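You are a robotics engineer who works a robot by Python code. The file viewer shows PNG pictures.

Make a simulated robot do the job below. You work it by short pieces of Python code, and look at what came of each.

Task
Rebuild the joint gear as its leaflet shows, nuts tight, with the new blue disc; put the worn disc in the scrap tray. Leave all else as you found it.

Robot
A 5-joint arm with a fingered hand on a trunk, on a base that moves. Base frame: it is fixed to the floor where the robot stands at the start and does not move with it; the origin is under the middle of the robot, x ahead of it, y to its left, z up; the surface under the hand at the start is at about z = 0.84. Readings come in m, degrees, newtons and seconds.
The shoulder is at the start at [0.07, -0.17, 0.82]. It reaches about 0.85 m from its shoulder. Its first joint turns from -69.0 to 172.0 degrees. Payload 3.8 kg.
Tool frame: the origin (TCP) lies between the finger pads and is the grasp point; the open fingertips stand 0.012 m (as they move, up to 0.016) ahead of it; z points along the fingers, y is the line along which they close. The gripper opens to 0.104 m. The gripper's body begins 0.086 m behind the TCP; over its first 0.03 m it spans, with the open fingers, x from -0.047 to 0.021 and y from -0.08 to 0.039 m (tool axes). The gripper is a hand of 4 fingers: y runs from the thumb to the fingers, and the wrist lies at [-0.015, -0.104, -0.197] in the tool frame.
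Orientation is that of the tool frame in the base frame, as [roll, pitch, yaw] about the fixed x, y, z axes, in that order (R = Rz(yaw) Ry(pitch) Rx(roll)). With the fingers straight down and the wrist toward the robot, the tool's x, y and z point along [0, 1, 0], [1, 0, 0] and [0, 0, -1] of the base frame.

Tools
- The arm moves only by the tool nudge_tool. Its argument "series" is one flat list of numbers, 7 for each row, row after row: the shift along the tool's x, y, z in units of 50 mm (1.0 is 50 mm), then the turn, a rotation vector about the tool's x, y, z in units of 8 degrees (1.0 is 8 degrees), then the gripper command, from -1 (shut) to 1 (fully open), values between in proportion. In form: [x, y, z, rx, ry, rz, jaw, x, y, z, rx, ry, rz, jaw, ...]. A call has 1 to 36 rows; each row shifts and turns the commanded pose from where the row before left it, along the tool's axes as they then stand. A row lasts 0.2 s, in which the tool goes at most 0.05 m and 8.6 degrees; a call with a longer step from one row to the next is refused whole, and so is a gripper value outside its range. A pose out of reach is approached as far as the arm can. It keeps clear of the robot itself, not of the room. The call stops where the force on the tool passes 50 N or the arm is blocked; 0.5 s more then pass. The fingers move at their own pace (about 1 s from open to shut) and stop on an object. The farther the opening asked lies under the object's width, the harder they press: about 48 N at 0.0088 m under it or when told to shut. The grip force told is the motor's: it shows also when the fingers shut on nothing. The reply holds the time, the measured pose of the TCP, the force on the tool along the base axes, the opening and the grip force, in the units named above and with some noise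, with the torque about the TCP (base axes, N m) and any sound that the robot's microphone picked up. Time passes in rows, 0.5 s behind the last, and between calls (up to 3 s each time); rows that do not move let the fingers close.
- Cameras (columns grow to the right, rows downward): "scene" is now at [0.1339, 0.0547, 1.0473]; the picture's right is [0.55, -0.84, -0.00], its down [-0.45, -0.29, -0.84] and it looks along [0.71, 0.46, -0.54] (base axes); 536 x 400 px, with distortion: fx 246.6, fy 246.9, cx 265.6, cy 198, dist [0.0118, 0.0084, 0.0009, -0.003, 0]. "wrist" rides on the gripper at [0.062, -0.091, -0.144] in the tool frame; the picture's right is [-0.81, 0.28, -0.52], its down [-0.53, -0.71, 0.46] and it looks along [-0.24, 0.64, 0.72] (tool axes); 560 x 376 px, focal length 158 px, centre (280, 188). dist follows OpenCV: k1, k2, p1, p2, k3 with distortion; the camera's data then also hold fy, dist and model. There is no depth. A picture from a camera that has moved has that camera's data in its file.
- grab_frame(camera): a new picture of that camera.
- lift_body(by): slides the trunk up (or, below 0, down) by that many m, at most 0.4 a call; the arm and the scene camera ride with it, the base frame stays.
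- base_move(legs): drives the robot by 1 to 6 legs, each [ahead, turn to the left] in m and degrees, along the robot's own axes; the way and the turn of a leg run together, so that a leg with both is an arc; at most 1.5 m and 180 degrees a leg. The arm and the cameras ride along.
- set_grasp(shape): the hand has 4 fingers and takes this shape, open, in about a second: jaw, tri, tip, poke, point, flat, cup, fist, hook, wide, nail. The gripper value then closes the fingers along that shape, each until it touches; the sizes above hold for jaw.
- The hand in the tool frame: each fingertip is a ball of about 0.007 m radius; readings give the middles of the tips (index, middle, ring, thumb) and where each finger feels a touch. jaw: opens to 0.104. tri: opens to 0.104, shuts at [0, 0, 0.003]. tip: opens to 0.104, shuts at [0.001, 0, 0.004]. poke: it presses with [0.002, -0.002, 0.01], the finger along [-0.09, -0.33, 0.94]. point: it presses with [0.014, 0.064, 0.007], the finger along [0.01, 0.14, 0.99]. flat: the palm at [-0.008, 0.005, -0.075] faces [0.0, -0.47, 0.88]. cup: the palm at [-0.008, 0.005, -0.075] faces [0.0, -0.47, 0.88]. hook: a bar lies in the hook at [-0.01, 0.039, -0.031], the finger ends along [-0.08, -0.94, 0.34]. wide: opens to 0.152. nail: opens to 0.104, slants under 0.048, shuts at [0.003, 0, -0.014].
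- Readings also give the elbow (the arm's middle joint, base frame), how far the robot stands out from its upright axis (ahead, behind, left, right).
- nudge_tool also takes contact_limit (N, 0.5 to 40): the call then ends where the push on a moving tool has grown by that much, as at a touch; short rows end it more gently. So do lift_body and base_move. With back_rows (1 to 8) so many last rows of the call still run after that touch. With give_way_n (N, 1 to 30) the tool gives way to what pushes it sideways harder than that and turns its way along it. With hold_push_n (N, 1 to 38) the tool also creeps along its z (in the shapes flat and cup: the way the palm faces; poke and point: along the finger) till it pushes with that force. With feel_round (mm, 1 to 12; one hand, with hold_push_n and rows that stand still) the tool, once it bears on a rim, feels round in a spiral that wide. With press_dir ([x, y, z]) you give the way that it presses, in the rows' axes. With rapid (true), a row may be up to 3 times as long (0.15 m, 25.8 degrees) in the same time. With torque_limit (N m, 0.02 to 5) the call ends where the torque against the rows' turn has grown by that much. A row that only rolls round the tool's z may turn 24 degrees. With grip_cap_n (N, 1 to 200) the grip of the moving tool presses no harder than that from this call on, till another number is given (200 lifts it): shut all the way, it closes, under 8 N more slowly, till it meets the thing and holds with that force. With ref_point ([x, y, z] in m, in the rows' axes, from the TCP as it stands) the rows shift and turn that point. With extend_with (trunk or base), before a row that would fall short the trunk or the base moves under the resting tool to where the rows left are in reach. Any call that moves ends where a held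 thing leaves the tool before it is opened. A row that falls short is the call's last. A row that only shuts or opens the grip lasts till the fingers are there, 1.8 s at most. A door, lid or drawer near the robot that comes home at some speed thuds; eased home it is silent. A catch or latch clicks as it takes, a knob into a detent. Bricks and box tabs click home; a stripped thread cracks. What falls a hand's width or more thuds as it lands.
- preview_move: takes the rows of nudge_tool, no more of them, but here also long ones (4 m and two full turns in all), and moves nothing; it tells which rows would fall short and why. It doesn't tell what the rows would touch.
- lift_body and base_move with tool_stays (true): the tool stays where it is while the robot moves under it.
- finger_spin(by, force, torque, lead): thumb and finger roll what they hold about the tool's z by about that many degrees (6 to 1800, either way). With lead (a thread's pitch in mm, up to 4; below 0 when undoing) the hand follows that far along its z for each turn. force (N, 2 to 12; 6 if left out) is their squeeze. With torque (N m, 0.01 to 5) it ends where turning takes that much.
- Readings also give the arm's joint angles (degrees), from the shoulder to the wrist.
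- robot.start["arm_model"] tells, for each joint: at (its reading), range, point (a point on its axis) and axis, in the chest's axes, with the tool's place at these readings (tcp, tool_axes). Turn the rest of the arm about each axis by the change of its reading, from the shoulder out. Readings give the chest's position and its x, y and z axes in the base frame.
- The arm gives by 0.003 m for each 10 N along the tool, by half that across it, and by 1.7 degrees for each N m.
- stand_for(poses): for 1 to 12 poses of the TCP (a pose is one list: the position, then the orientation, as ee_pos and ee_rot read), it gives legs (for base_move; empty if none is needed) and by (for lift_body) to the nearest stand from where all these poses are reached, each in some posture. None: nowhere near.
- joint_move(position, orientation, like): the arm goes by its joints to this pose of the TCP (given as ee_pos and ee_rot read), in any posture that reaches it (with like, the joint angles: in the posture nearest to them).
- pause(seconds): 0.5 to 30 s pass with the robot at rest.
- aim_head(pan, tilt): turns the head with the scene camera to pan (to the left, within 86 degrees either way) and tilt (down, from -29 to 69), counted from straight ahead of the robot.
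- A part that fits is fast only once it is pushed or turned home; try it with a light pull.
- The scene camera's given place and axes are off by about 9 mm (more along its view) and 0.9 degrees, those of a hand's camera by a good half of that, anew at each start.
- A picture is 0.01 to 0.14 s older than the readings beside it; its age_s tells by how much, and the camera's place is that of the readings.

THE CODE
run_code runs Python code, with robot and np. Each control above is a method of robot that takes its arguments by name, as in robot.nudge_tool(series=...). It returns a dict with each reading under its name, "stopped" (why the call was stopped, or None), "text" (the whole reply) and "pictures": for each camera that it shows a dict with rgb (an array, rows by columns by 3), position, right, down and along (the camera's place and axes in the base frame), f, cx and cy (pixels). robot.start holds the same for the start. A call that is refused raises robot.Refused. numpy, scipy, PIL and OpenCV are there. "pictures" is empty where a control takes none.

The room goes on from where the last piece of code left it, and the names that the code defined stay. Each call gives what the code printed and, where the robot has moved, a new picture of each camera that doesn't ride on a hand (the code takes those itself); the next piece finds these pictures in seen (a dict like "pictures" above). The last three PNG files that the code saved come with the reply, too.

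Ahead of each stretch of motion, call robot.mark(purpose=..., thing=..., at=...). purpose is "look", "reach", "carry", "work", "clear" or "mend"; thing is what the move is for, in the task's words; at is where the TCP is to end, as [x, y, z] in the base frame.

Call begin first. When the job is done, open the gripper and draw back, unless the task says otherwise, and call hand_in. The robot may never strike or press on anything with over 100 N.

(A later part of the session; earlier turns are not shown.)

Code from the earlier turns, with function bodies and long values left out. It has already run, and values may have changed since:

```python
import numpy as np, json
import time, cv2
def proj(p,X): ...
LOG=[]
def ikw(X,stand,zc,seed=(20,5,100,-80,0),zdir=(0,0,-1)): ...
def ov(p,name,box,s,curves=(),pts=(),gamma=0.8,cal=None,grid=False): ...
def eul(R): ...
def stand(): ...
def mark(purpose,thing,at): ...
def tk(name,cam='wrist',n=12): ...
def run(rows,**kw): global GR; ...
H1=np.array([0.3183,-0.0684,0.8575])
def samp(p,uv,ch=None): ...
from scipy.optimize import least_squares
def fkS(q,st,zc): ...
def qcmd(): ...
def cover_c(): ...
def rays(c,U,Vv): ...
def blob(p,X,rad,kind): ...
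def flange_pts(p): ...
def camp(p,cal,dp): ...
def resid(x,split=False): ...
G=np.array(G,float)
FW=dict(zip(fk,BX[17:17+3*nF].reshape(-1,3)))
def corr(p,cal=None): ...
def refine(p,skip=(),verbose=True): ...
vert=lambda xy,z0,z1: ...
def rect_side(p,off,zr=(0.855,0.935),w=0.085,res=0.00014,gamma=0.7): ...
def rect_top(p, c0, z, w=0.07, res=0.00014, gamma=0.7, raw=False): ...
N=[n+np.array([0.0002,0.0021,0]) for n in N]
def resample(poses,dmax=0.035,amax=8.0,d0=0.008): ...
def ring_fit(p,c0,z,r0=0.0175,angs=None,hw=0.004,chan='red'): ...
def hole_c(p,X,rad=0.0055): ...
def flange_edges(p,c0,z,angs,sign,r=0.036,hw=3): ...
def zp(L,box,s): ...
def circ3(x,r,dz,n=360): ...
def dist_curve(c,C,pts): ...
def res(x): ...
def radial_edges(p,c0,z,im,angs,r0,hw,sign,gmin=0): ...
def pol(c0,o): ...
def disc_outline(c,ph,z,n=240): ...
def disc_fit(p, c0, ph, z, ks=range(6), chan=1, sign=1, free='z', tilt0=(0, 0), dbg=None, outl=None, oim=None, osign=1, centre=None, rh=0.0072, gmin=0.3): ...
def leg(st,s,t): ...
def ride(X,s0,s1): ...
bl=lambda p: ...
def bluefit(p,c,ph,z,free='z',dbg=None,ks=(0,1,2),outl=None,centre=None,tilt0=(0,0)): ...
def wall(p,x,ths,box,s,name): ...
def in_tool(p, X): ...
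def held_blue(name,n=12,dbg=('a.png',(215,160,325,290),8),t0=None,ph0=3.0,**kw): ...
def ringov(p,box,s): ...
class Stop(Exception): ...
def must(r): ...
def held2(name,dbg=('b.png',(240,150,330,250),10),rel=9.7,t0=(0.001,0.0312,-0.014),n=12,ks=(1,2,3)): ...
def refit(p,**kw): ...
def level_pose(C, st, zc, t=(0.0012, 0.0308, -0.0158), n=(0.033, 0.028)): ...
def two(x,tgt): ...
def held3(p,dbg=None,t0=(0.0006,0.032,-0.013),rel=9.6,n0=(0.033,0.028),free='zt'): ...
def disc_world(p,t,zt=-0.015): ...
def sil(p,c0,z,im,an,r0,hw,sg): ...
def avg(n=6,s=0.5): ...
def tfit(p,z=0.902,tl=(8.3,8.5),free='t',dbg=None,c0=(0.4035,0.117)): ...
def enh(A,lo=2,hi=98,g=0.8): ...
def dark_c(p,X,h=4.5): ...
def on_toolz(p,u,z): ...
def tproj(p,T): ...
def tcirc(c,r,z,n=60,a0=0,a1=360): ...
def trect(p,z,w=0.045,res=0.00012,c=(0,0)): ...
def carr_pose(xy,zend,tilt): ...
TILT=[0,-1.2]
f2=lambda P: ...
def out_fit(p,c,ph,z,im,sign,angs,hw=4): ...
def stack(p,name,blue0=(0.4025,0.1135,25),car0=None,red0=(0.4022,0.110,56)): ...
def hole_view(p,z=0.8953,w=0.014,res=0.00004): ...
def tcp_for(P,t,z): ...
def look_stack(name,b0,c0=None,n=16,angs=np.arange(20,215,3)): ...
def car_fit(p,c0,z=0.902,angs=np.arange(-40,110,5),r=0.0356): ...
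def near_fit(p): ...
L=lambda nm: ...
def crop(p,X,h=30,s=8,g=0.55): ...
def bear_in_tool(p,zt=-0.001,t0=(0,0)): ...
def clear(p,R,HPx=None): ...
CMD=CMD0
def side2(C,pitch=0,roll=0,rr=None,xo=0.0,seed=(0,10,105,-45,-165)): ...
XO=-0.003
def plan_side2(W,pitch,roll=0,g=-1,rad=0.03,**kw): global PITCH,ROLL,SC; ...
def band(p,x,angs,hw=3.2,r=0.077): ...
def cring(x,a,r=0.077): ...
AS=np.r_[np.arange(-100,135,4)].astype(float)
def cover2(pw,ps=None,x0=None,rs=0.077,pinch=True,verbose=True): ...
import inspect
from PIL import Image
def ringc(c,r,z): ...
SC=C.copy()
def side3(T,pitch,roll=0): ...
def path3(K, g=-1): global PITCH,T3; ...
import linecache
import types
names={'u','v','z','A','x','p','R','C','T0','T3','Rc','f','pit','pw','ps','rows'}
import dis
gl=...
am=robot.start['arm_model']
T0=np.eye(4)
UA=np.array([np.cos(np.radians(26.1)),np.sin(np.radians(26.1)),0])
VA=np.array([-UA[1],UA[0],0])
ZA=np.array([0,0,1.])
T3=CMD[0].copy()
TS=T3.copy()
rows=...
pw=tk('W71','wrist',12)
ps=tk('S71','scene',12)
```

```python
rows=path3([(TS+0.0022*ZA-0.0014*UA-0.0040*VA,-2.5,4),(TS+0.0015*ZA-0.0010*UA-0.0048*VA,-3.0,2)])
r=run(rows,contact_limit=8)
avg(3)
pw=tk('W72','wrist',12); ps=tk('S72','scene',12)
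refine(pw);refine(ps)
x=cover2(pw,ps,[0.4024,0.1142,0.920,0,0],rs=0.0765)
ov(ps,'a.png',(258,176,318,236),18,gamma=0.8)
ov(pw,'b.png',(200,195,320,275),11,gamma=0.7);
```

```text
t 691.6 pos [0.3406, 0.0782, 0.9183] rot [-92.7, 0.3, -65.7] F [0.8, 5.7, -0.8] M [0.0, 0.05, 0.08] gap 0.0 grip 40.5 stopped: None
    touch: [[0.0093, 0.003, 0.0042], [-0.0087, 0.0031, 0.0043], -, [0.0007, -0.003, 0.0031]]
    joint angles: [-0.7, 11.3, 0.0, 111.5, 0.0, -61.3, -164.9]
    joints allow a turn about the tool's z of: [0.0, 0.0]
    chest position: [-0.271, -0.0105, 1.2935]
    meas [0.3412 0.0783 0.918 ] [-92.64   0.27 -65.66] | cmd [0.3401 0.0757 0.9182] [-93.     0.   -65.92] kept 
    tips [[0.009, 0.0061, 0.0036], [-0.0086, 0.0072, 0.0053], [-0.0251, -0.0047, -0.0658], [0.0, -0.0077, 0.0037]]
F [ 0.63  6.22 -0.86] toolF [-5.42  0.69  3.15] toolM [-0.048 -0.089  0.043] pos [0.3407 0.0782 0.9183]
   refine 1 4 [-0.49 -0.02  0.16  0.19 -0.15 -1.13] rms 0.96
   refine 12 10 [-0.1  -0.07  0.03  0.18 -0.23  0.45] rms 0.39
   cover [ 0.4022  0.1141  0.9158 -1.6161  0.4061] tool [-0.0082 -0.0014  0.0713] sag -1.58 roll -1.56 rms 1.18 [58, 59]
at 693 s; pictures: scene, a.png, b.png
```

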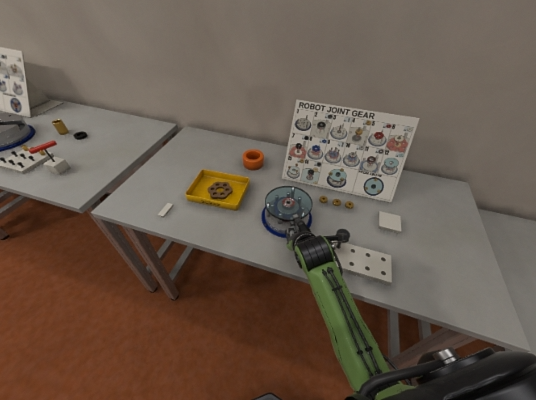

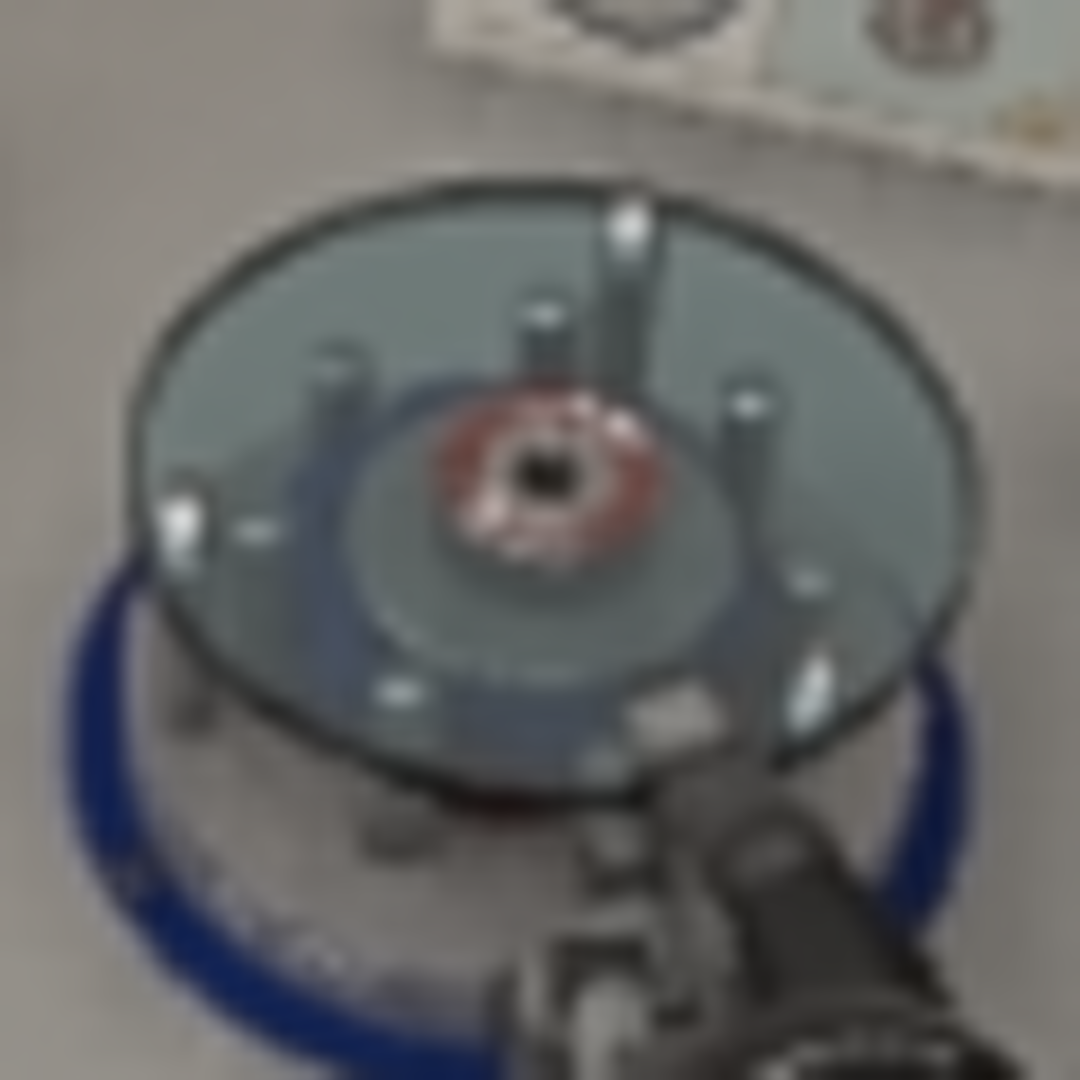

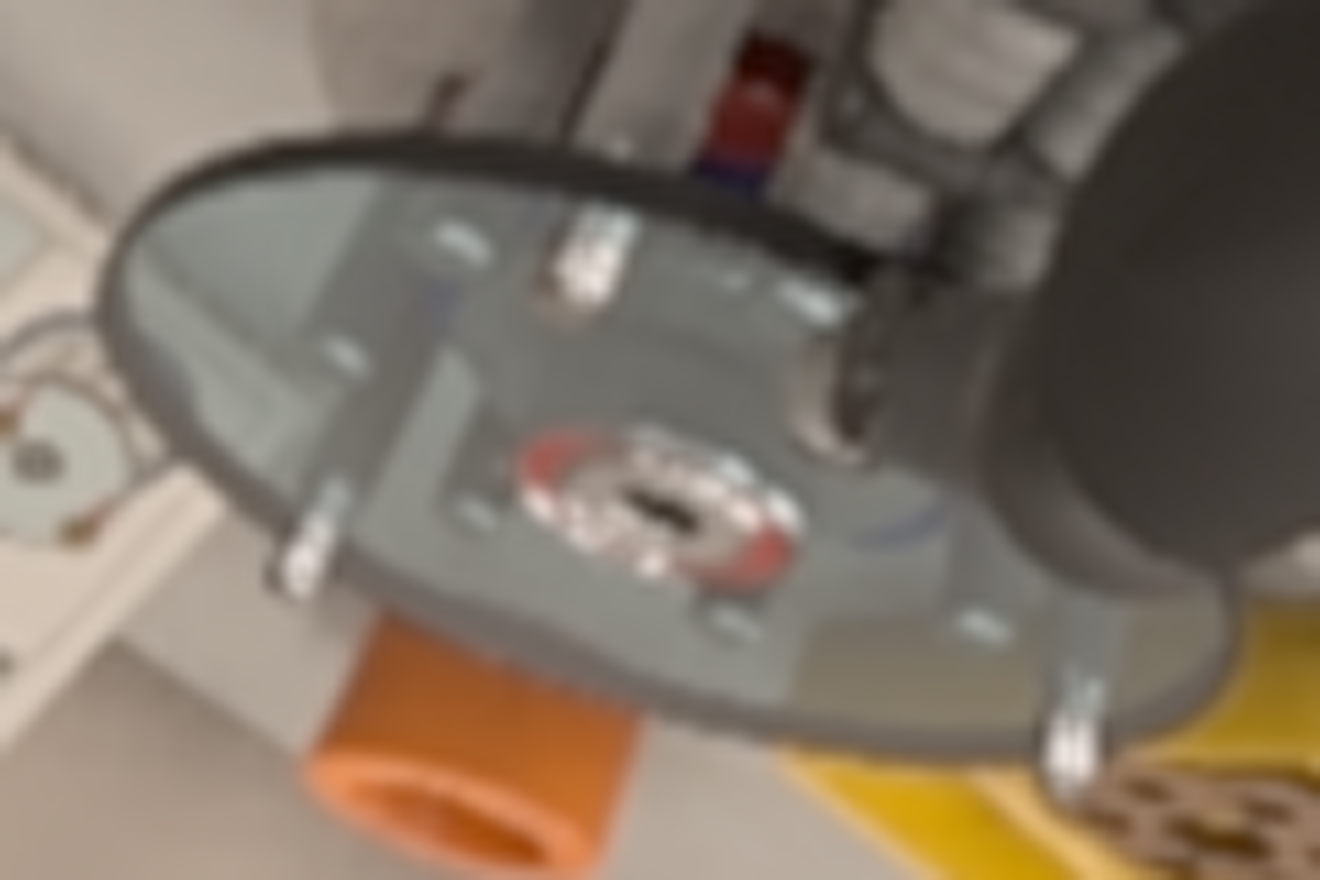

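```python
mark('carry','clear cover',[0.3400,0.0790,0.9145])
rows=path3([(TS+0.0005*ZA+0.0002*UA-0.0020*VA,-1.5,2),(TS-0.0025*ZA+0.0004*UA-0.0012*VA,-0.3,3)])
r=run(rows,contact_limit=8)
avg(3)
pw=tk('W73','wrist',12); ps=tk('S73','scene',12)
refine(pw);refine(ps)
x=cover2(pw,ps,[0.4024,0.1142,0.915,0,0],rs=0.0765)
ov(ps,'a.png',(258,176,318,236),18,gamma=0.8)
ov(pw,'b.png',(200,195,320,275),11,gamma=0.7);
```

```text
t 694.4 pos [0.3391, 0.0786, 0.9141] rot [-90.2, 0.1, -64.6] F [0.7, 0.3, 1.7] M [0.03, 0.04, 0.0] gap 0.0 grip 39.8 stopped: None
    touch: [[0.0086, 0.0021, 0.0038], [-0.0088, 0.0033, 0.0041], -, [0.0, -0.0031, 0.0032]]
    joint angles: [-1.9, 11.2, 0.0, 110.3, 0.0, -56.5, -165.6]
    joints allow a turn about the tool's z of: [0.0, 0.0]
    chest position: [-0.2721, -0.013, 1.2938]
    meas [0.3402 0.0789 0.9144] [-90.25   0.2  -64.59] | cmd [0.3397 0.0796 0.9142] [-90.3    0.   -64.48] kept 
    tips [[0.009, 0.0061, 0.0036], [-0.0086, 0.0072, 0.0053], [-0.0251, -0.0047, -0.0658], [0.0, -0.0077, 0.0037]]
F [ 0.51 -0.65  1.11] toolF [ 0.81 -1.11  0.17] toolM [-0.017  0.007  0.012] pos [0.3391 0.0786 0.9141]
   refine 2 0 [-0.35  0.55 -0.21 -0.25 -0.56 -0.72] rms 0.6
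   refine 12 10 [-0.01 -0.07 -0.04  0.28 -0.17  0.32] rms 0.34
   cover [ 0.4013  0.1144  0.9158 -0.4973 -1.2422] tool [-0.0055 -0.0018  0.0699] sag -1.21 roll -1.25 rms 1.90 [60, 58]
at 696 s; pictures: scene, a.png, b.png
```

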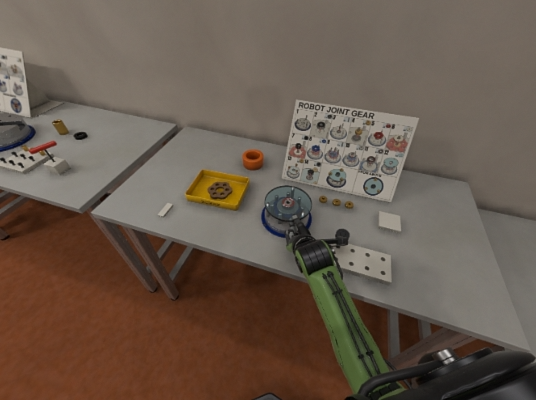

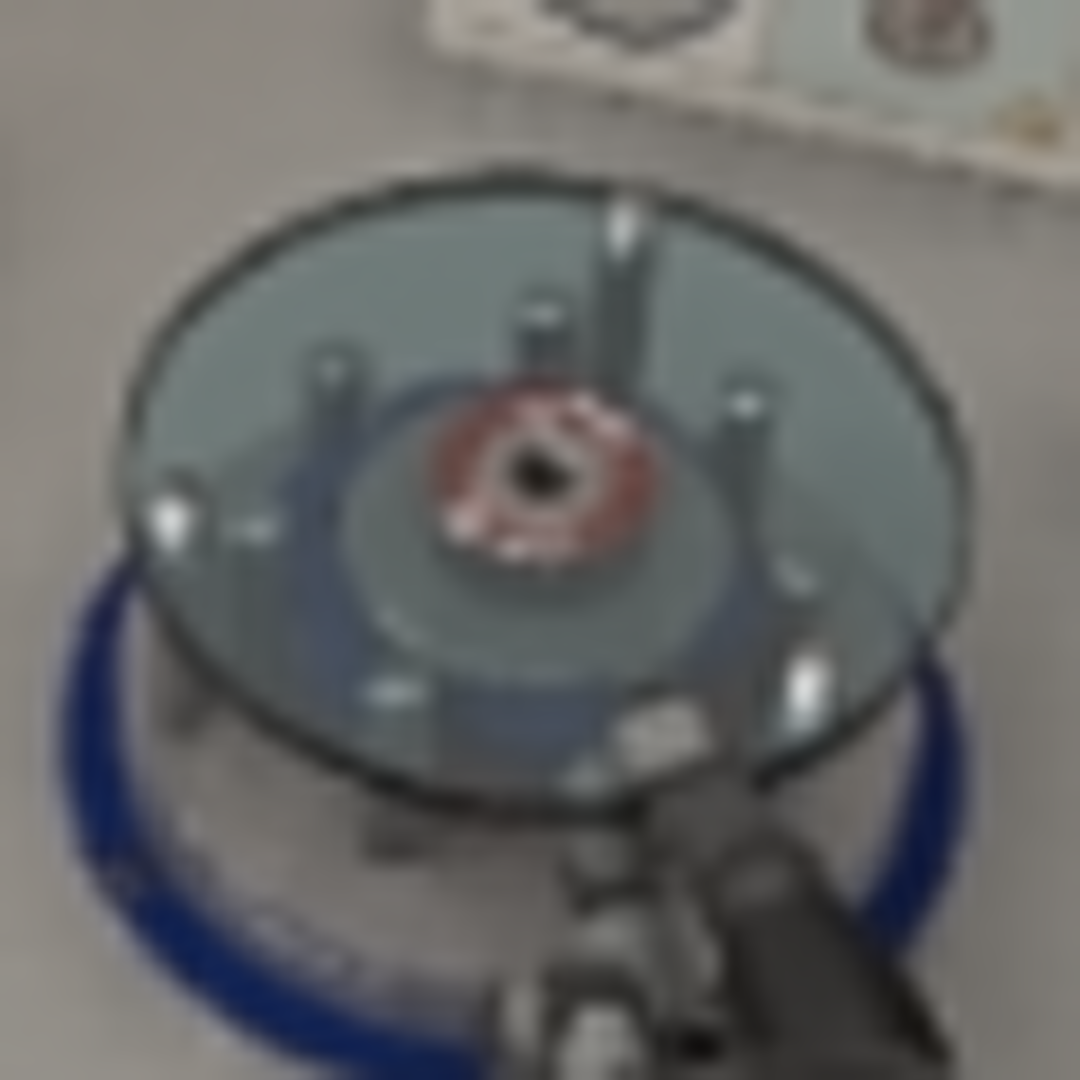

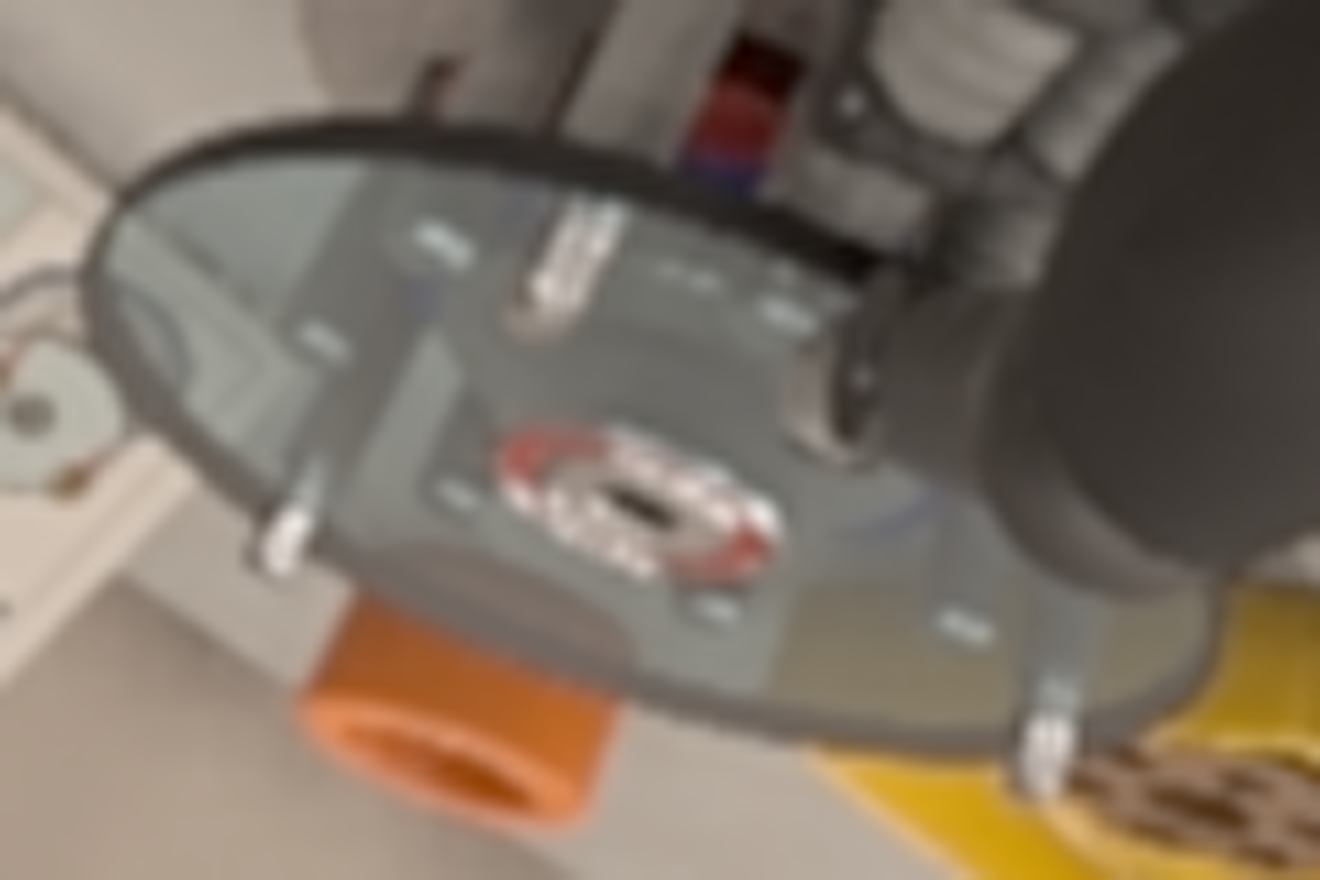

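```python
import glob,os
print(sorted([os.path.basename(f)[4:-4] for f in glob.glob('pic_*.pkl')],key=lambda s:os.path.getmtime('pic_%s.pkl'%s)))
for n in sorted([os.path.basename(f)[4:-4] for f in glob.glob('pic_S*.pkl')],key=lambda s:os.path.getmtime('pic_%s.pkl'%s)):
    q=L(n);print(n,np.round(q['position'],3),np.round(q['along'],3),q.get('r',{}).get('time'))
```

```text
['S0', 'S1', 'W0', 'S2', 'W2', 'S3', 'W3', 'S4', 'W4', 'W5', 'W6', 'W7', 'S7', 'W8', 'W9', 'W10', 'W11', 'W12', 'S12', 'W13', 'S13', 'W14', 'W15', 'W16', 'W17', 'S17', 'W18', 'S18', 'W19', 'W20', 'S20', 'W21', 'S21', 'W22', 'S22', 'W23', 'S23', 'W24', 'S24', 'W25', 'S25', 'W26', 'S26', 'W27', 'W28', 'W29', 'S29', 'W30', 'W31', 'W32', 'W33', 'W34', 'W35', 'W36', 'S36', 'W37', 'W38', 'tmp', 'W39', 'W40', 'W41', 'S41', 'W42', 'W43', 'W44', 'W45', 'W46', 'W60', 'S60', 'S61', 'W61', 'W62', 'S62', 'W63', 'W64', 'W65', 'W66', 'S66', 'W67', 'S67', 'W68', 'S68', 'W69', 'S69', 'W74', 'W75', 'W76', 'S76', 'W77', 'W78', 'W79', 'S79', 'W80', 'S80', 'W81', 'S81', 'W82', 'S82', 'W83', 'W84', 'W85', 'W86', 'W87', 'S87', 'W88', 'S88', 'W89', 'W90', 'W91', 'W92', 'W93', 'W94', 'S94', 'W95', 'W96', 'S96', 'W97', 'W98', 'S98', 'W99', 'S99', 'W100', 'W101', 'W102', 'W103', 'S103', 'W104', 'W105', 'W106', 'W107', 'W108', 'W109', 'W110', 'S110', 'W111', 'S111', 'W112', 'W113', 'W114', 'W115', 'W116', 'W117', 'W118', 'W119', 'W120', 'W121', 'W122', 'W123', 'W124', 'W125', 'W126', 'S126', 'W127', 'W128', 'W129', 'W130', 'W131', 'S131', 'W132', 'W133', 'W134', 'S134', 'W135', 'W136', 'W137', 'S137', 'W138', 'W139', 'W140', 'W141', 'W142', 'W143', 'W144', 'W145', 'W146', 'W147', 'W148', 'W149', 'W150', 'W151', 'W152', 'W153', 'W154', 'W155', 'W156', 'W157', 'W158', 'W159', 'S159', 'W160', 'W161', 'S161', 'W162', 'S162', 'W163',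 'S163', 'W164', 'S164', 'W165', 'S165', 'W166', 'S166', 'W167', 'S167', 'W70', 'S70', 'W71', 'S71', 'W72', 'S72', 'W73', 'S73']
S0 [0.134 0.055 1.047] [ 0.707  0.462 -0.536] None
S1 [ 0.154 -0.006  1.066] [ 0.926 -0.049 -0.376] None
S2 [0.122 0.015 1.403] [ 0.489  0.105 -0.866] None
S3 [-0.072  0.039  1.424] [ 0.706  0.021 -0.708] None
S4 [-0.072  0.039  1.424] [ 0.706  0.021 -0.708] None
S7 [-0.071  0.039  1.424] [ 0.705  0.021 -0.708] None
S12 [-0.072  0.039  1.424] [ 0.706  0.021 -0.708] None
S13 [-0.072  0.039  1.424] [ 0.706  0.021 -0.708] None
S17 [-0.072  0.039  1.424] [ 0.706  0.021 -0.708] None
S18 [-0.072  0.039  1.424] [ 0.706  0.021 -0.708] None
S20 [-0.072  0.039  1.424] [ 0.706  0.021 -0.708] None
S21 [-0.072  0.039  1.424] [ 0.706  0.021 -0.708] None
S22 [-0.071  0.039  1.424] [ 0.706  0.021 -0.708] None
S23 [-0.071  0.039  1.5  ] [ 0.706  0.021 -0.708] None
S24 [-0.072  0.039  1.5  ] [ 0.706  0.021 -0.708] None
S25 [-0.072  0.039  1.5  ] [ 0.706  0.021 -0.708] None
S26 [-0.072  0.039  1.5  ] [ 0.706  0.021 -0.708] None
S29 [-0.072  0.039  1.5  ] [ 0.706  0.021 -0.708] None
S36 [-0.072  0.039  1.5  ] [ 0.706  0.021 -0.708] None
S41 [-0.072  0.039  1.5  ] [ 0.706  0.021 -0.708] None
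S60 [-0.07  0.04  1.5 ] [ 0.705  0.021 -0.709] None
S61 [-0.143  0.041  1.5  ] [ 0.679  0.194 -0.708] None
S62 [-0.143  0.041  1.5  ] [ 0.679  0.194 -0.708] None
S66 [-0.143  0.041  1.5  ] [ 0.679  0.194 -0.708] None
S67 [-0.144  0.041  1.5  ] [ 0.679  0.194 -0.708] None
S68 [-0.143  0.041  1.5  ] [ 0.679  0.194 -0.708] None
S69 [-0.144  0.041  1.5  ] [ 0.679  0.194 -0.708] None
S76 [-0.136  0.018  1.5  ] [ 0.702  0.077 -0.708] None
S79 [-0.136  0.019  1.5  ] [ 0.702  0.077 -0.708] None
S80 [-0.136  0.018  1.5  ] [ 0.702  0.077 -0.708] None
S81 [-0.136  0.018  1.5  ] [ 0.702  0.077 -0.708] None
S82 [-0.136  0.018  1.5  ] [ 0.702  0.077 -0.708] None
S87 [-0.136  0.018  1.5  ] [ 0.702  0.077 -0.708] None
S88 [-0.136  0.018  1.5  ] [ 0.702  0.077 -0.708] None
S94 [-0.136  0.018  1.5  ] [ 0.702  0.077 -0.708] None
S96 [-0.042  0.127  1.5  ] [ 0.648  0.28  -0.708] None
S98 [-0.041  0.128  1.5  ] [ 0.648  0.28  -0.708] None
S99 [0.124 0.265 1.5  ] [ 0.657  0.258 -0.708] None
S103 [0.133 0.242 1.5  ] [ 0.692  0.14  -0.708] None
S110 [0.133 0.243 1.5  ] [ 0.692  0.14  -0.708] None
S111 [0.133 0.243 1.5  ] [ 0.692  0.14  -0.708] None
S126 [-0.139  0.027  1.5  ] [ 0.695  0.124 -0.708] None
S131 [-0.143  0.038  1.5  ] [ 0.68   0.189 -0.708] None
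S134 [-0.148  0.05   1.5  ] [ 0.662  0.245 -0.708] None
S137 [-0.149  0.051  1.5  ] [ 0.663  0.244 -0.708] None
S159 [-0.144  0.04   1.5  ] [ 0.679  0.194 -0.708] None
S161 [-0.144  0.04   1.5  ] [ 0.679  0.194 -0.708] None
S162 [-0.144  0.04   1.5  ] [ 0.679  0.193 -0.708] None
S163 [-0.144  0.04   1.5  ] [ 0.679  0.193 -0.708] None
S164 [-0.144  0.04   1.5  ] [ 0.679  0.193 -0.708] None
S165 [-0.144  0.04   1.5  ] [ 0.679  0.193 -0.708] None
S166 [-0.143  0.04   1.5  ] [ 0.679  0.193 -0.708] None
S167 [-0.144  0.04   1.5  ] [ 0.679  0.194 -0.708] None
S70 [-0.144  0.04   1.5  ] [ 0.679  0.194 -0.708] None
S71 [-0.143  0.04   1.5  ] [ 0.679  0.194 -0.708] None
S72 [-0.144  0.042  1.5  ] [ 0.679  0.193 -0.708] None
S73 [-0.144  0.04   1.5  ] [ 0.679  0.194 -0.708] None
at 696 s; pictures: none, as the robot has not moved
```

```python
q=L('S62');refine(q)
a=ov(q,None,(258,176,318,236),12,gamma=0.8,curves=[cring(np.array([G[0],G[1],0.9145,0,0]),np.arange(0,360,5),0.0765)])
b=ov(ps,None,(258,176,318,236),12,gamma=0.8,curves=[cring(np.array([G[0],G[1],0.9145,0,0]),np.arange(0,360,5),0.0765)])
Image.fromarray(np.hstack([a,b])).save('a.png')
w=L('W64');print(cover2(w,q,[0.4024,0.1142,0.915,0,0],rs=0.0765))
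for qq in (q,ps):
    xx=np.array([G[0],G[1],0.9145,0,0]);E,n_,ok=band(qq,xx,AS,2.6,0.0765)
    e=((proj(corr(qq),cring(xx,AS,0.0765))-E)*n_).sum(1)
    print([ (int(a0),round(float(np.mean(e[ok&(np.abs((np.array(AS)-a0+180)%360-180)<15)])),2)) for a0 in range(-90,200,30) if (ok&(np.abs((np.array(AS)-a0+180)%360-180)<15)).any()])
```

```text
refine 13 9 [-0.07 -0.03  0.07  0.06 -0.13  0.42] rms 0.37
   cover [ 0.4014  0.1143  0.9148 -0.5299 -0.7615] tool [-0.0025  0.      0.0712] sag -0.27 roll -0.59 rms 1.36 [61, 59]
[ 0.4014  0.1143  0.9148 -0.5299 -0.7615]
[(-90, 0.15), (-60, 0.21), (-30, 0.14), (0, -0.04), (30, 0.06), (60, 0.04), (90, 0.02), (120, 0.13)]
[(-90, -0.15), (-60, -0.24), (-30, -0.33), (0, -0.44), (30, -0.26), (60, -0.04), (90, 0.26), (120, 0.35)]
at 696 s; pictures: a.png
```

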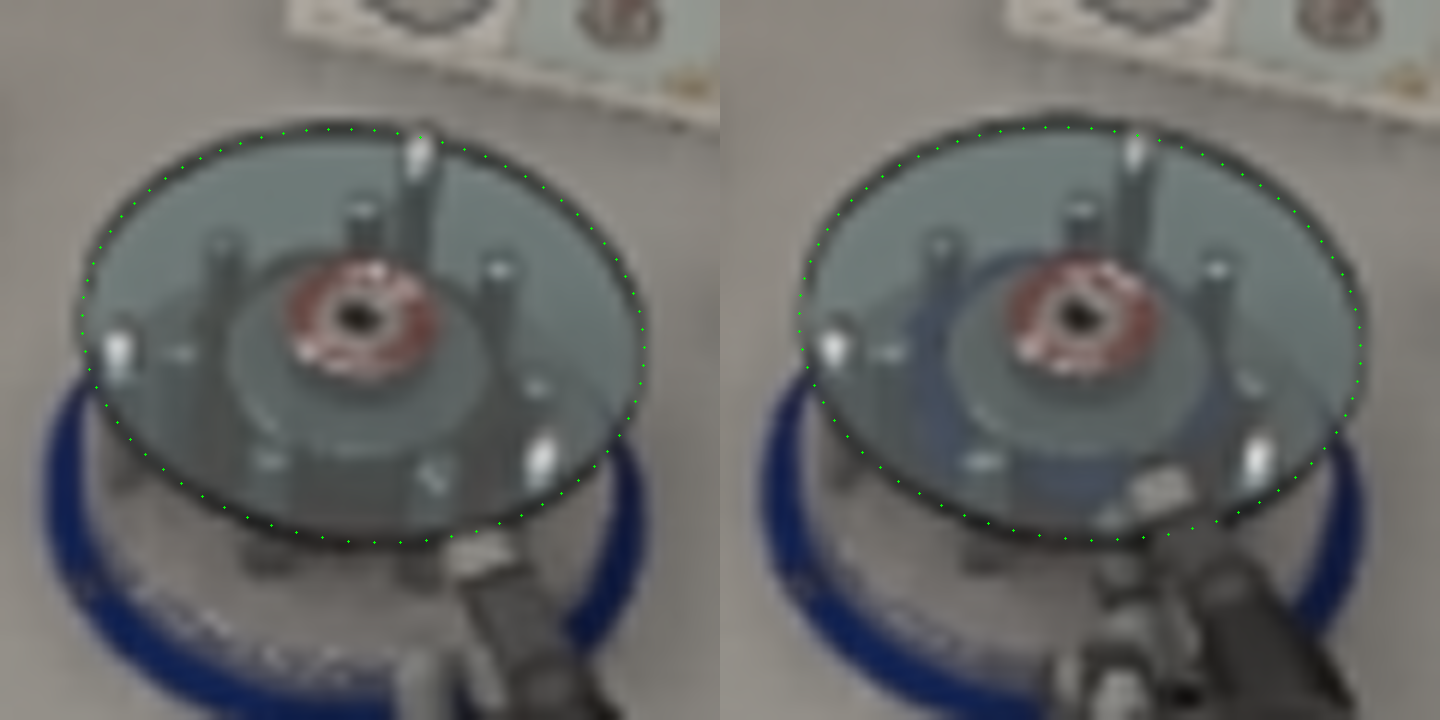

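```python
print(TILT,stand(),N,FW)
```

```text
[np.float64(0.0), np.float64(0.0)] ((-0.2721, -0.013, np.float64(33.91095433492483)), 1.2938) [array([0.4692, 0.1114, 0.9322]), array([0.3715, 0.1735, 0.9322]), array([0.3665, 0.0578, 0.9322])] {'h0': array([ 0.3165, -0.1105,  0.8595]), 'h1': array([ 0.3149, -0.1544,  0.8595]), 'h2': array([ 0.3132, -0.1985,  0.8594]), 'h3': array([ 0.2724, -0.065 ,  0.8593]), 'h4': array([ 0.2706, -0.1088,  0.8594]), 'h5': array([ 0.2689, -0.1527,  0.8595]), 'h6': array([ 0.2672, -0.1966,  0.8596]), 'n2': array([ 0.518 , -0.0929,  0.848 ]), 'n0': array([ 0.5171, -0.0481,  0.848 ]), 'n1': array([0.5172, 0.001 , 0.8487]), 'blue': array([0.661 , 0.4787, 0.8439]), 'ring': array([0.6515, 0.3188, 0.8609])}
at 696 s; pictures: none, as the robot has not moved
```

```python
for i,r in enumerate(LOG):
    t=r['text']
    if 'roll' in t and ('stroke' in t or 'rolled' in t):
        print(i,r['clock'],r['ee_pos'],r['ee_rot'],r['wrist_force'],r['moment'],r['finger_gap'],r['stopped'],[l for l in t.split('\n') if 'roll' in l or 'stroke' in l or 'sound' in l])
idx=[i for i,r in enumerate(LOG) if 'rolled' in r['text']]
print(idx)
for i in range(idx[0]-3,idx[-1]+6):
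    r=LOG[i];print(i,r['clock'],r['ee_pos'],r['ee_rot'],r['wrist_force'],r['finger_gap'],r['grasp_force'],r.get('shape'),r.get('touch'))
```

```text
62 123.0 [0.3673, 0.0535, 0.9309] [179.9, 0.0, 108.6] [0.9, -0.7, 0.3] [0.02, -0.01, -0.02] 0.0268 the wrist has no room to roll ['fingers rolled: 0.0', 'strokes: 0', 'stopped: the wrist has no room to roll']
63 130.0 [0.367, 0.0532, 0.9311] [180.0, 0.0, 108.6] [0.7, -0.6, 0.5] [0.02, 0.01, -0.02] 0.0349 None ['fingers rolled: -90.0', 'strokes: 3']
64 152.7 [0.3669, 0.0535, 0.931] [180.0, 0.0, 108.6] [0.2, -0.8, 0.7] [0.0, -0.02, 0.01] 0.0371 None ['fingers rolled: -363.0', 'strokes: 10']
65 155.9 [0.3671, 0.0533, 0.9308] [179.9, 0.0, 108.6] [0.4, 0.0, -0.2] [0.04, -0.02, 0.0] 0.0229 the wrist has no room to roll ['fingers rolled: 0.0', 'strokes: 0', 'stopped: the wrist has no room to roll']
67 179.5 [0.3661, 0.0562, 0.9341] [180.0, -0.1, 108.6] [-0.5, -0.4, -0.5] [0.0, 0.0, -0.02] 0.0336 None ['fingers rolled: -399.0', 'strokes: 10']
69 202.8 [0.3655, 0.0556, 0.9354] [180.0, 0.0, 108.6] [0.1, 0.1, -0.5] [0.02, -0.02, -0.01] 0.0348 None ['fingers rolled: -400.0', 'strokes: 10']
76 241.3 [0.4687, 0.1082, 0.9322] [179.9, 0.1, 111.4] [0.3, 0.8, 0.1] [0.01, -0.03, -0.01] 0.0353 None ['fingers rolled: -423.0', 'strokes: 12']
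78 266.5 [0.4678, 0.1084, 0.9344] [179.9, 0.1, 111.3] [-0.1, -0.1, -0.4] [0.0, 0.01, 0.03] 0.0354 None ['fingers rolled: -418.0', 'strokes: 11']
80 289.8 [0.4692, 0.1084, 0.9362] [179.9, 0.0, 111.3] [-0.5, 0.0, 0.9] [-0.01, -0.01, 0.01] 0.0335 None ['fingers rolled: -384.0', 'strokes: 10']
87 327.9 [0.3724, 0.1708, 0.9316] [-179.7, 0.0, 128.6] [1.2, 0.1, -0.4] [-0.01, 0.05, 0.02] 0.036 None ['fingers rolled: -421.0', 'strokes: 12']
89 354.8 [0.3711, 0.1715, 0.9342] [-179.7, 0.0, 128.6] [0.3, -0.4, 0.0] [0.0, 0.02, 0.0] 0.0356 None ['fingers rolled: -423.0', 'strokes: 12']
91 378.1 [0.3717, 0.172, 0.9365] [180.0, -0.1, 128.7] [-0.5, 0.0, -0.3] [0.0, -0.06, -0.03] 0.0364 None ['fingers rolled: -383.0', 'strokes: 10']
[62, 63, 64, 65, 67, 69, 76, 78, 80, 87, 89, 91]
59 110.9 [0.3662, 0.0566, 0.9757] [-179.9, 0.0, 108.5] [0.2, 0.1, 0.3] 0.0847 0.1 tri None
60 111.8 [0.3659, 0.0565, 0.9756] [179.9, 0.0, 108.6] [-0.6, 0.1, 0.4] 0.0903 0.0 tip None
61 119.5 [0.367, 0.0535, 0.9311] [180.0, 0.0, 108.6] [-0.5, -0.1, -0.7] 0.049 3.0 tip None
62 123.0 [0.3673, 0.0535, 0.9309] [179.9, 0.0, 108.6] [0.9, -0.7, 0.3] 0.0268 8.7 tip [[-0.0001, 0.0155, 0.0035], None, None, [0.0003, -0.0132, 0.0018]]
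63 130.0 [0.367, 0.0532, 0.9311] [180.0, 0.0, 108.6] [0.7, -0.6, 0.5] 0.0349 0.1 tip None
64 152.7 [0.3669, 0.0535, 0.931] [180.0, 0.0, 108.6] [0.2, -0.8, 0.7] 0.0371 0.0 tip None
65 155.9 [0.3671, 0.0533, 0.9308] [179.9, 0.0, 108.6] [0.4, 0.0, -0.2] 0.0229 11.6 tip [[-0.0002, 0.0145, 0.0041], None, None, [-0.0001, -0.0131, 0.0031]]
66 156.6 [0.3666, 0.0561, 0.9345] [179.9, 0.0, 108.6] [0.0, 0.3, -0.2] 0.0269 0.2 tip None
67 179.5 [0.3661, 0.0562, 0.9341] [180.0, -0.1, 108.6] [-0.5, -0.4, -0.5] 0.0336 0.0 tip None
68 180.0 [0.3656, 0.0558, 0.9356] [179.9, -0.1, 108.6] [-0.1, -0.4, -0.7] 0.0345 0.1 tip None
69 202.8 [0.3655, 0.0556, 0.9354] [180.0, 0.0, 108.6] [0.1, 0.1, -0.5] 0.0348 0.0 tip None
70 204.9 [0.367, 0.056, 0.938] [180.0, 0.0, 108.6] [0.7, 0.9, 0.8] 0.0268 10.4 tip [[0.0001, 0.0152, 0.004], None, None, [0.0009, -0.0132, 0.0033]]
71 206.1 [0.3663, 0.0547, 0.9551] [179.9, 0.0, 108.6] [0.7, 0.5, -1.4] 0.0268 10.6 tip [[0.0, 0.0142, 0.0044], None, None, [0.0006, -0.0135, 0.0032]]
72 208.6 [0.5159, -0.0959, 0.8643] [179.9, -0.1, 79.1] [0.7, 1.2, -0.7] 0.0261 10.1 tip [[0.0001, 0.0148, 0.0043], None, None, [0.0021, -0.0153, 0.0028]]
73 210.4 [0.5154, -0.0959, 0.8528] [179.9, -0.1, 79.7] [-0.6, 0.0, 1.2] 0.0257 10.2 tip [[0.0002, 0.0154, 0.0043], None, None, [0.002, -0.0144, 0.0034]]
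74 213.4 [0.4689, 0.1079, 0.9494] [180.0, 0.1, 111.4] [0.1, 0.5, -0.7] 0.0426 0.0 tip None
75 214.3 [0.4684, 0.1082, 0.9323] [179.9, 0.1, 111.4] [-0.6, 0.2, 0.3] 0.0426 0.0 tip None
76 241.3 [0.4687, 0.1082, 0.9322] [179.9, 0.1, 111.4] [0.3, 0.8, 0.1] 0.0353 0.0 tip None
77 241.8 [0.4678, 0.1084, 0.9343] [179.9, 0.1, 111.3] [0.4, 0.8, 0.2] 0.0354 0.0 tip None
78 266.5 [0.4678, 0.1084, 0.9344] [179.9, 0.1, 111.3] [-0.1, -0.1, -0.4] 0.0354 0.1 tip None
79 267.0 [0.4689, 0.1082, 0.9365] [179.9, 0.0, 111.4] [0.1, 0.3, -0.1] 0.0364 0.2 tip None
80 289.8 [0.4692, 0.1084, 0.9362] [179.9, 0.0, 111.3] [-0.5, 0.0, 0.9] 0.0335 0.1 tip None
81 291.1 [0.4693, 0.1103, 0.9362] [179.9, 0.0, 111.4] [-1.2, -1.0, 0.4] 0.0252 10.3 tip [[0.0013, 0.0155, 0.0039], None, None, [-0.0004, -0.0126, 0.0028]]
82 292.5 [0.4695, 0.1099, 0.9562] [179.9, 0.0, 111.4] [0.6, 0.1, -0.8] 0.0251 9.9 tip [[0.0011, 0.0161, 0.0042], None, None, [0.0001, -0.0122, 0.0031]]
83 294.7 [0.5131, -0.049, 0.8631] [179.9, -0.2, 86.2] [-0.2, -0.1, -1.0] 0.0251 10.3 tip [[0.0009, 0.0158, 0.0043], None, None, [0.0004, -0.0126, 0.0034]]
84 296.4 [0.5149, -0.0501, 0.8534] [179.9, 0.0, 86.7] [0.2, 0.0, 0.1] 0.0255 9.9 tip [[0.0014, 0.0159, 0.0046], None, None, [0.0004, -0.0132, 0.0028]]
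85 300.2 [0.3697, 0.1714, 0.9496] [-179.8, 0.0, 128.8] [-0.2, 0.4, -0.3] 0.0417 0.1 tip None
86 301.0 [0.3719, 0.1704, 0.9319] [-179.7, 0.1, 128.7] [-0.6, 0.4, 0.3] 0.0417 0.0 tip None
87 327.9 [0.3724, 0.1708, 0.9316] [-179.7, 0.0, 128.6] [1.2, 0.1, -0.4] 0.036 0.0 tip None
88 328.4 [0.3713, 0.1714, 0.9344] [-179.8, 0.0, 128.6] [0.8, 0.0, 0.9] 0.0371 0.0 tip None
89 354.8 [0.3711, 0.1715, 0.9342] [-179.7, 0.0, 128.6] [0.3, -0.4, 0.0] 0.0356 0.1 tip None
90 355.3 [0.3714, 0.1716, 0.9366] [-179.8, 0.0, 128.6] [-0.1, -0.5, 0.0] 0.0361 0.1 tip None
91 378.1 [0.3717, 0.172, 0.9365] [180.0, -0.1, 128.7] [-0.5, 0.0, -0.3] 0.0364 0.1 tip None
92 379.4 [0.3716, 0.1716, 0.9365] [180.0, -0.1, 128.7] [-0.1, -2.1, -0.6] 0.0224 10.0 tip [[0.0014, 0.0148, 0.0034], None, None, [0.001, -0.0135, 0.0032]]
93 380.8 [0.3728, 0.1713, 0.9536] [180.0, -0.1, 128.7] [0.0, -0.5, -0.2] 0.0238 4.3 tip [[0.0016, 0.0148, 0.0041], None, None, [0.0022, -0.0126, 0.0022]]
94 383.4 [0.5151, -0.0048, 0.8645] [179.8, 0.0, 93.1] [-0.3, 0.2, -1.6] 0.0225 4.7 tip [[0.0016, 0.0154, 0.004], None, None, [0.0007, -0.0118, 0.0021]]
95 385.1 [0.5167, -0.0045, 0.8521] [179.9, -0.1, 93.3] [-0.6, 0.6, 0.3] 0.0235 5.1 tip [[0.0016, 0.0146, 0.0042], None, None, [0.002, -0.0132, 0.0028]]
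96 388.4 [0.4117, 0.0918, 0.9595] [180.0, 0.0, 112.2] [-0.6, 0.4, 0.1] 0.0961 0.1 tip None
at 696 s; pictures: none, as the robot has not moved
```

```python
st,zc=stand();STAND_A=(-0.2093,0.0201,19.74)
for nm,X in [('n2',[0.518,-0.0929,0.8525]),('n0',[0.5171,-0.0481,0.8525]),('n1',[0.5172,0.001,0.8525]),('N0',[*N[0][:2],0.935]),('N1',[*N[1][:2],0.935]),('N2',[*N[2][:2],0.935])]:
    for s_ in (st,STAND_A):
        ok,q,R=ikw(X,s_,zc);print(nm,ok,np.round(q,0),round(eul(R)[2],1),end='   |  ')
    print()
print(qcmd())
```

```text
n2 True [ 36.  29.  51. -61.  41.] 71.2   |  n2 True [ 32.  17.  66. -65.  25.] 80.1   |  
n0 True [ 38.  26.  51. -60.  35.] 78.4   |  n0 True [ 33.  13.  65. -64.  19.] 86.9   |  
n1 True [ 41.  22.  47. -57.  28.] 86.1   |  n1 True [ 36.   9.  62. -62.  13.] 94.2   |  
N0 True [ 41.  14.  68. -74.  18.] 100.5   |  N0 True [ 37.  -1.  78. -78.  -1.] 111.5   |  
N1 True [ 31.   5.  88. -82.   7.] 115.4   |  N1 True [ 27. -12.  94. -86. -17.] 128.9   |  
N2 True [ 22.  17. 102. -90.  27.] 95.4   |  N2 True [ 19.   1. 109. -91.   1.] 108.8   |  
[  -1.8862   11.1146  110.2343  -56.4829 -165.8934]
at 696 s; pictures: none, as the robot has not moved
```

```python
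W170=tk('W170','wrist',40);refine(W170)
a=W170['rgb'][15:130,115:255]
Image.fromarray(enh(cv2.resize(a.astype(np.float32),None,fx=10,fy=10,interpolation=cv2.INTER_CUBIC),1,75,0.7)).save('a.png')
print(W170['position'])
```

```text
refine 1 0 [-0.3   0.35 -0.21 -0.16 -0.53 -0.56] rms 0.6
[ 0.2384 -0.0386  1.0062]
at 696 s; pictures: a.png
```

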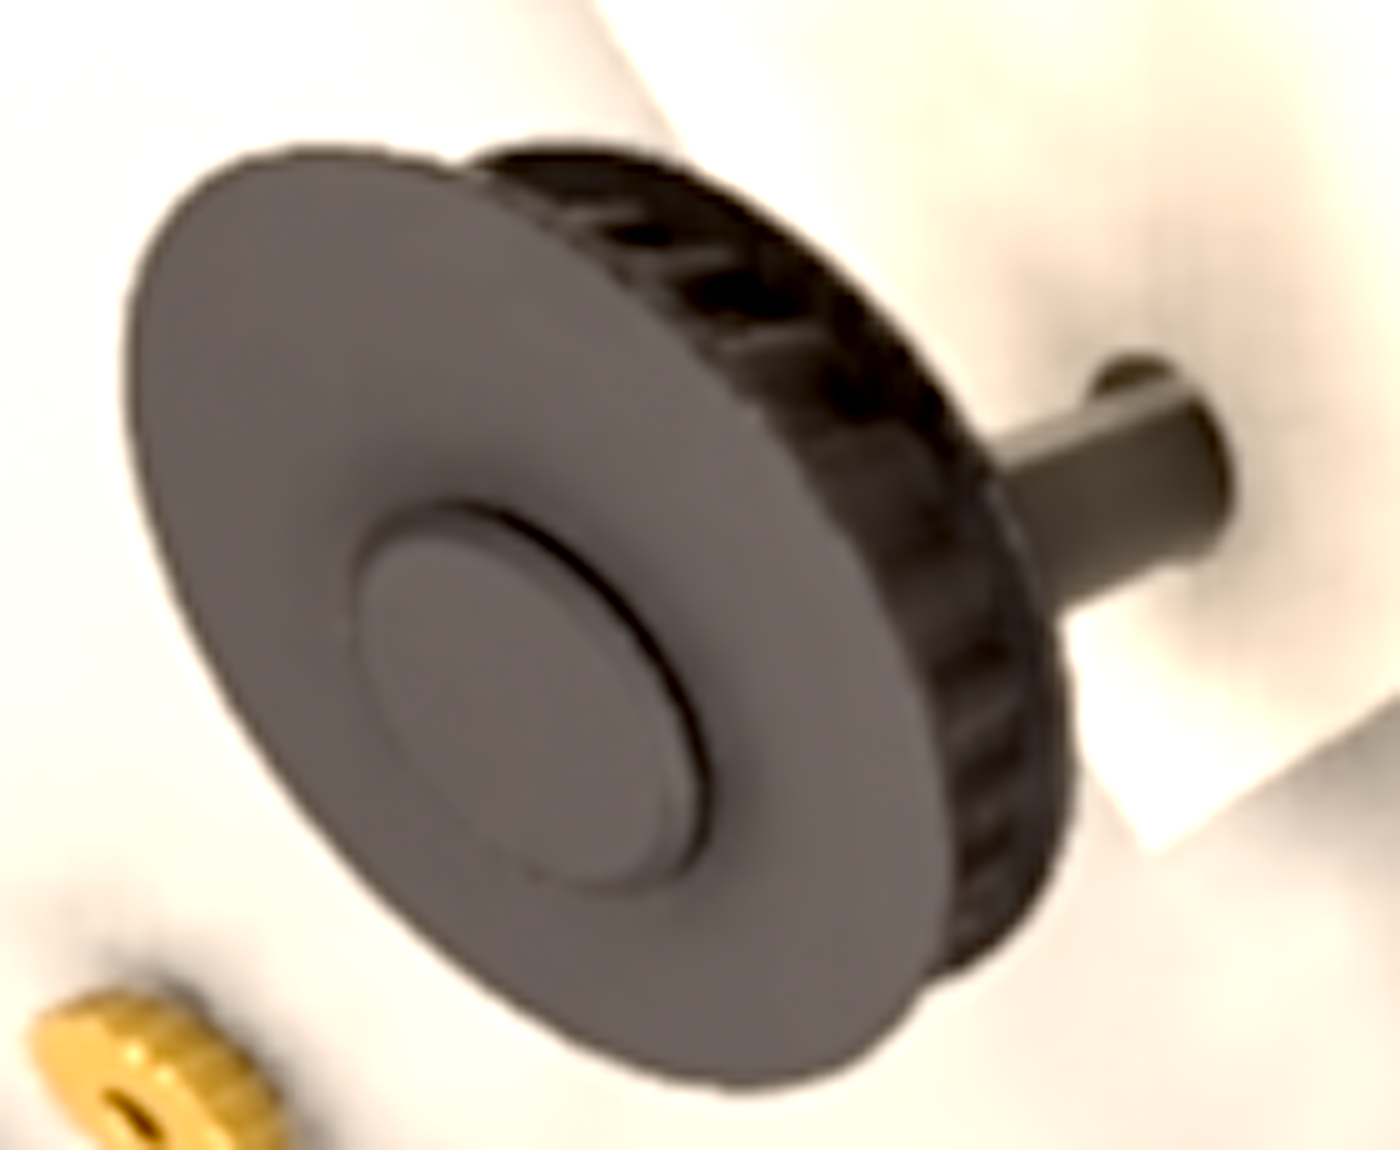

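```python
a=W170['rgb'][38:80,205:248]
Image.fromarray(enh(cv2.resize(a.astype(np.float32),None,fx=24,fy=24,interpolation=cv2.INTER_CUBIC),1,45,0.9)).save('a.png')
print(H1)
gry=W170['rgb'].mean(2).astype(np.float32)
# outline of the top flange (hand-picked, refined on the edge)
raw=np.array([(330,147),(250,160),(180,215),(135,300),(127,400),(150,530),(200,660),(270,780),(370,900),(480,985),(600,1050),(700,1085),(780,1088),(850,1065),(905,1020)],float)/10+[115,15]-0.45
ctr=np.array([54+115,62+15.]);E=[]
for u_ in raw:
    n_=(u_-ctr)/np.linalg.norm(u_-ctr);s_=np.linspace(-3,3,61);v_=samp(W170,u_+s_[:,None]*n_,gry);mid=(v_[:8].mean()+v_[-8:].mean())/2;j=np.where(v_>mid)[0][0];E.append(u_+n_*s_[j])
E=np.array(E)
E2=np.array([(540,212),(640,290),(740,390),(830,520),(890,630),(935,760),(948,860)],float)/10+[115,15]-0.45
cap=np.array([(357,600),(385,548),(440,535),(520,570),(600,645),(655,735),(668,800),(640,870),(590,885),(500,850),(420,780),(372,690)],float)/10+[115,15]-0.45
cW=corr(W170)
def circ3(c,ax,r,n=240):
    e1=np.cross(ax,[0,1,0]);e1/=np.linalg.norm(e1);e2=np.cross(ax,e1);t=np.linspace(0,2*np.pi,n);return c+r*(np.outer(np.cos(t),e1)+np.outer(np.sin(t),e2))
def dist(U,P_): 
    return np.array([cv2.pointPolygonTest((U*64).astype(np.float32).reshape(-1,1,2),(float(e[0]*64),float(e[1]*64)),True)/64 for e in P_])
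for zt in (0.934,0.938,0.942):
    def res(y):
        ax=np.array([y[2],y[3],1.]);ax/=np.linalg.norm(ax);c=np.array([y[0],y[1],zt])
        return np.r_[dist(proj(cW,circ3(c,ax,y[4])),E)/0.15,dist(proj(cW,circ3(c,ax,y[4])),E2)/0.5,dist(proj(cW,circ3(c+ax*y[6],ax,y[5])),cap)/0.4]
    f=least_squares(res,[0.31,-0.066,-0.1,0.02,0.02,0.008,0.002],x_scale=[.001,.001,.02,.02,.001,.001,.001],diff_step=1e-3);y=f.x
    print(zt,np.round(y,4),np.std(f.fun),'axis at rack top',np.round(y[:2]-y[2:4]*(zt-0.8595),4))
```

```text
[ 0.3183 -0.0684  0.8575]
0.934 [ 0.3106 -0.0637 -0.0963  0.0299  0.0188  0.0069  0.0032] 0.49395013572313345 axis at rack top [ 0.3178 -0.0659]
0.938 [ 0.3063 -0.0626 -0.0963  0.0299  0.0177  0.0065  0.003 ] 0.4939508902645891 axis at rack top [ 0.3139 -0.0649]
0.942 [ 0.3021 -0.0614 -0.0963  0.0299  0.0166  0.0061  0.0028] 0.4939511353009752 axis at rack top [ 0.31   -0.0639]
at 696 s; pictures: a.png
```

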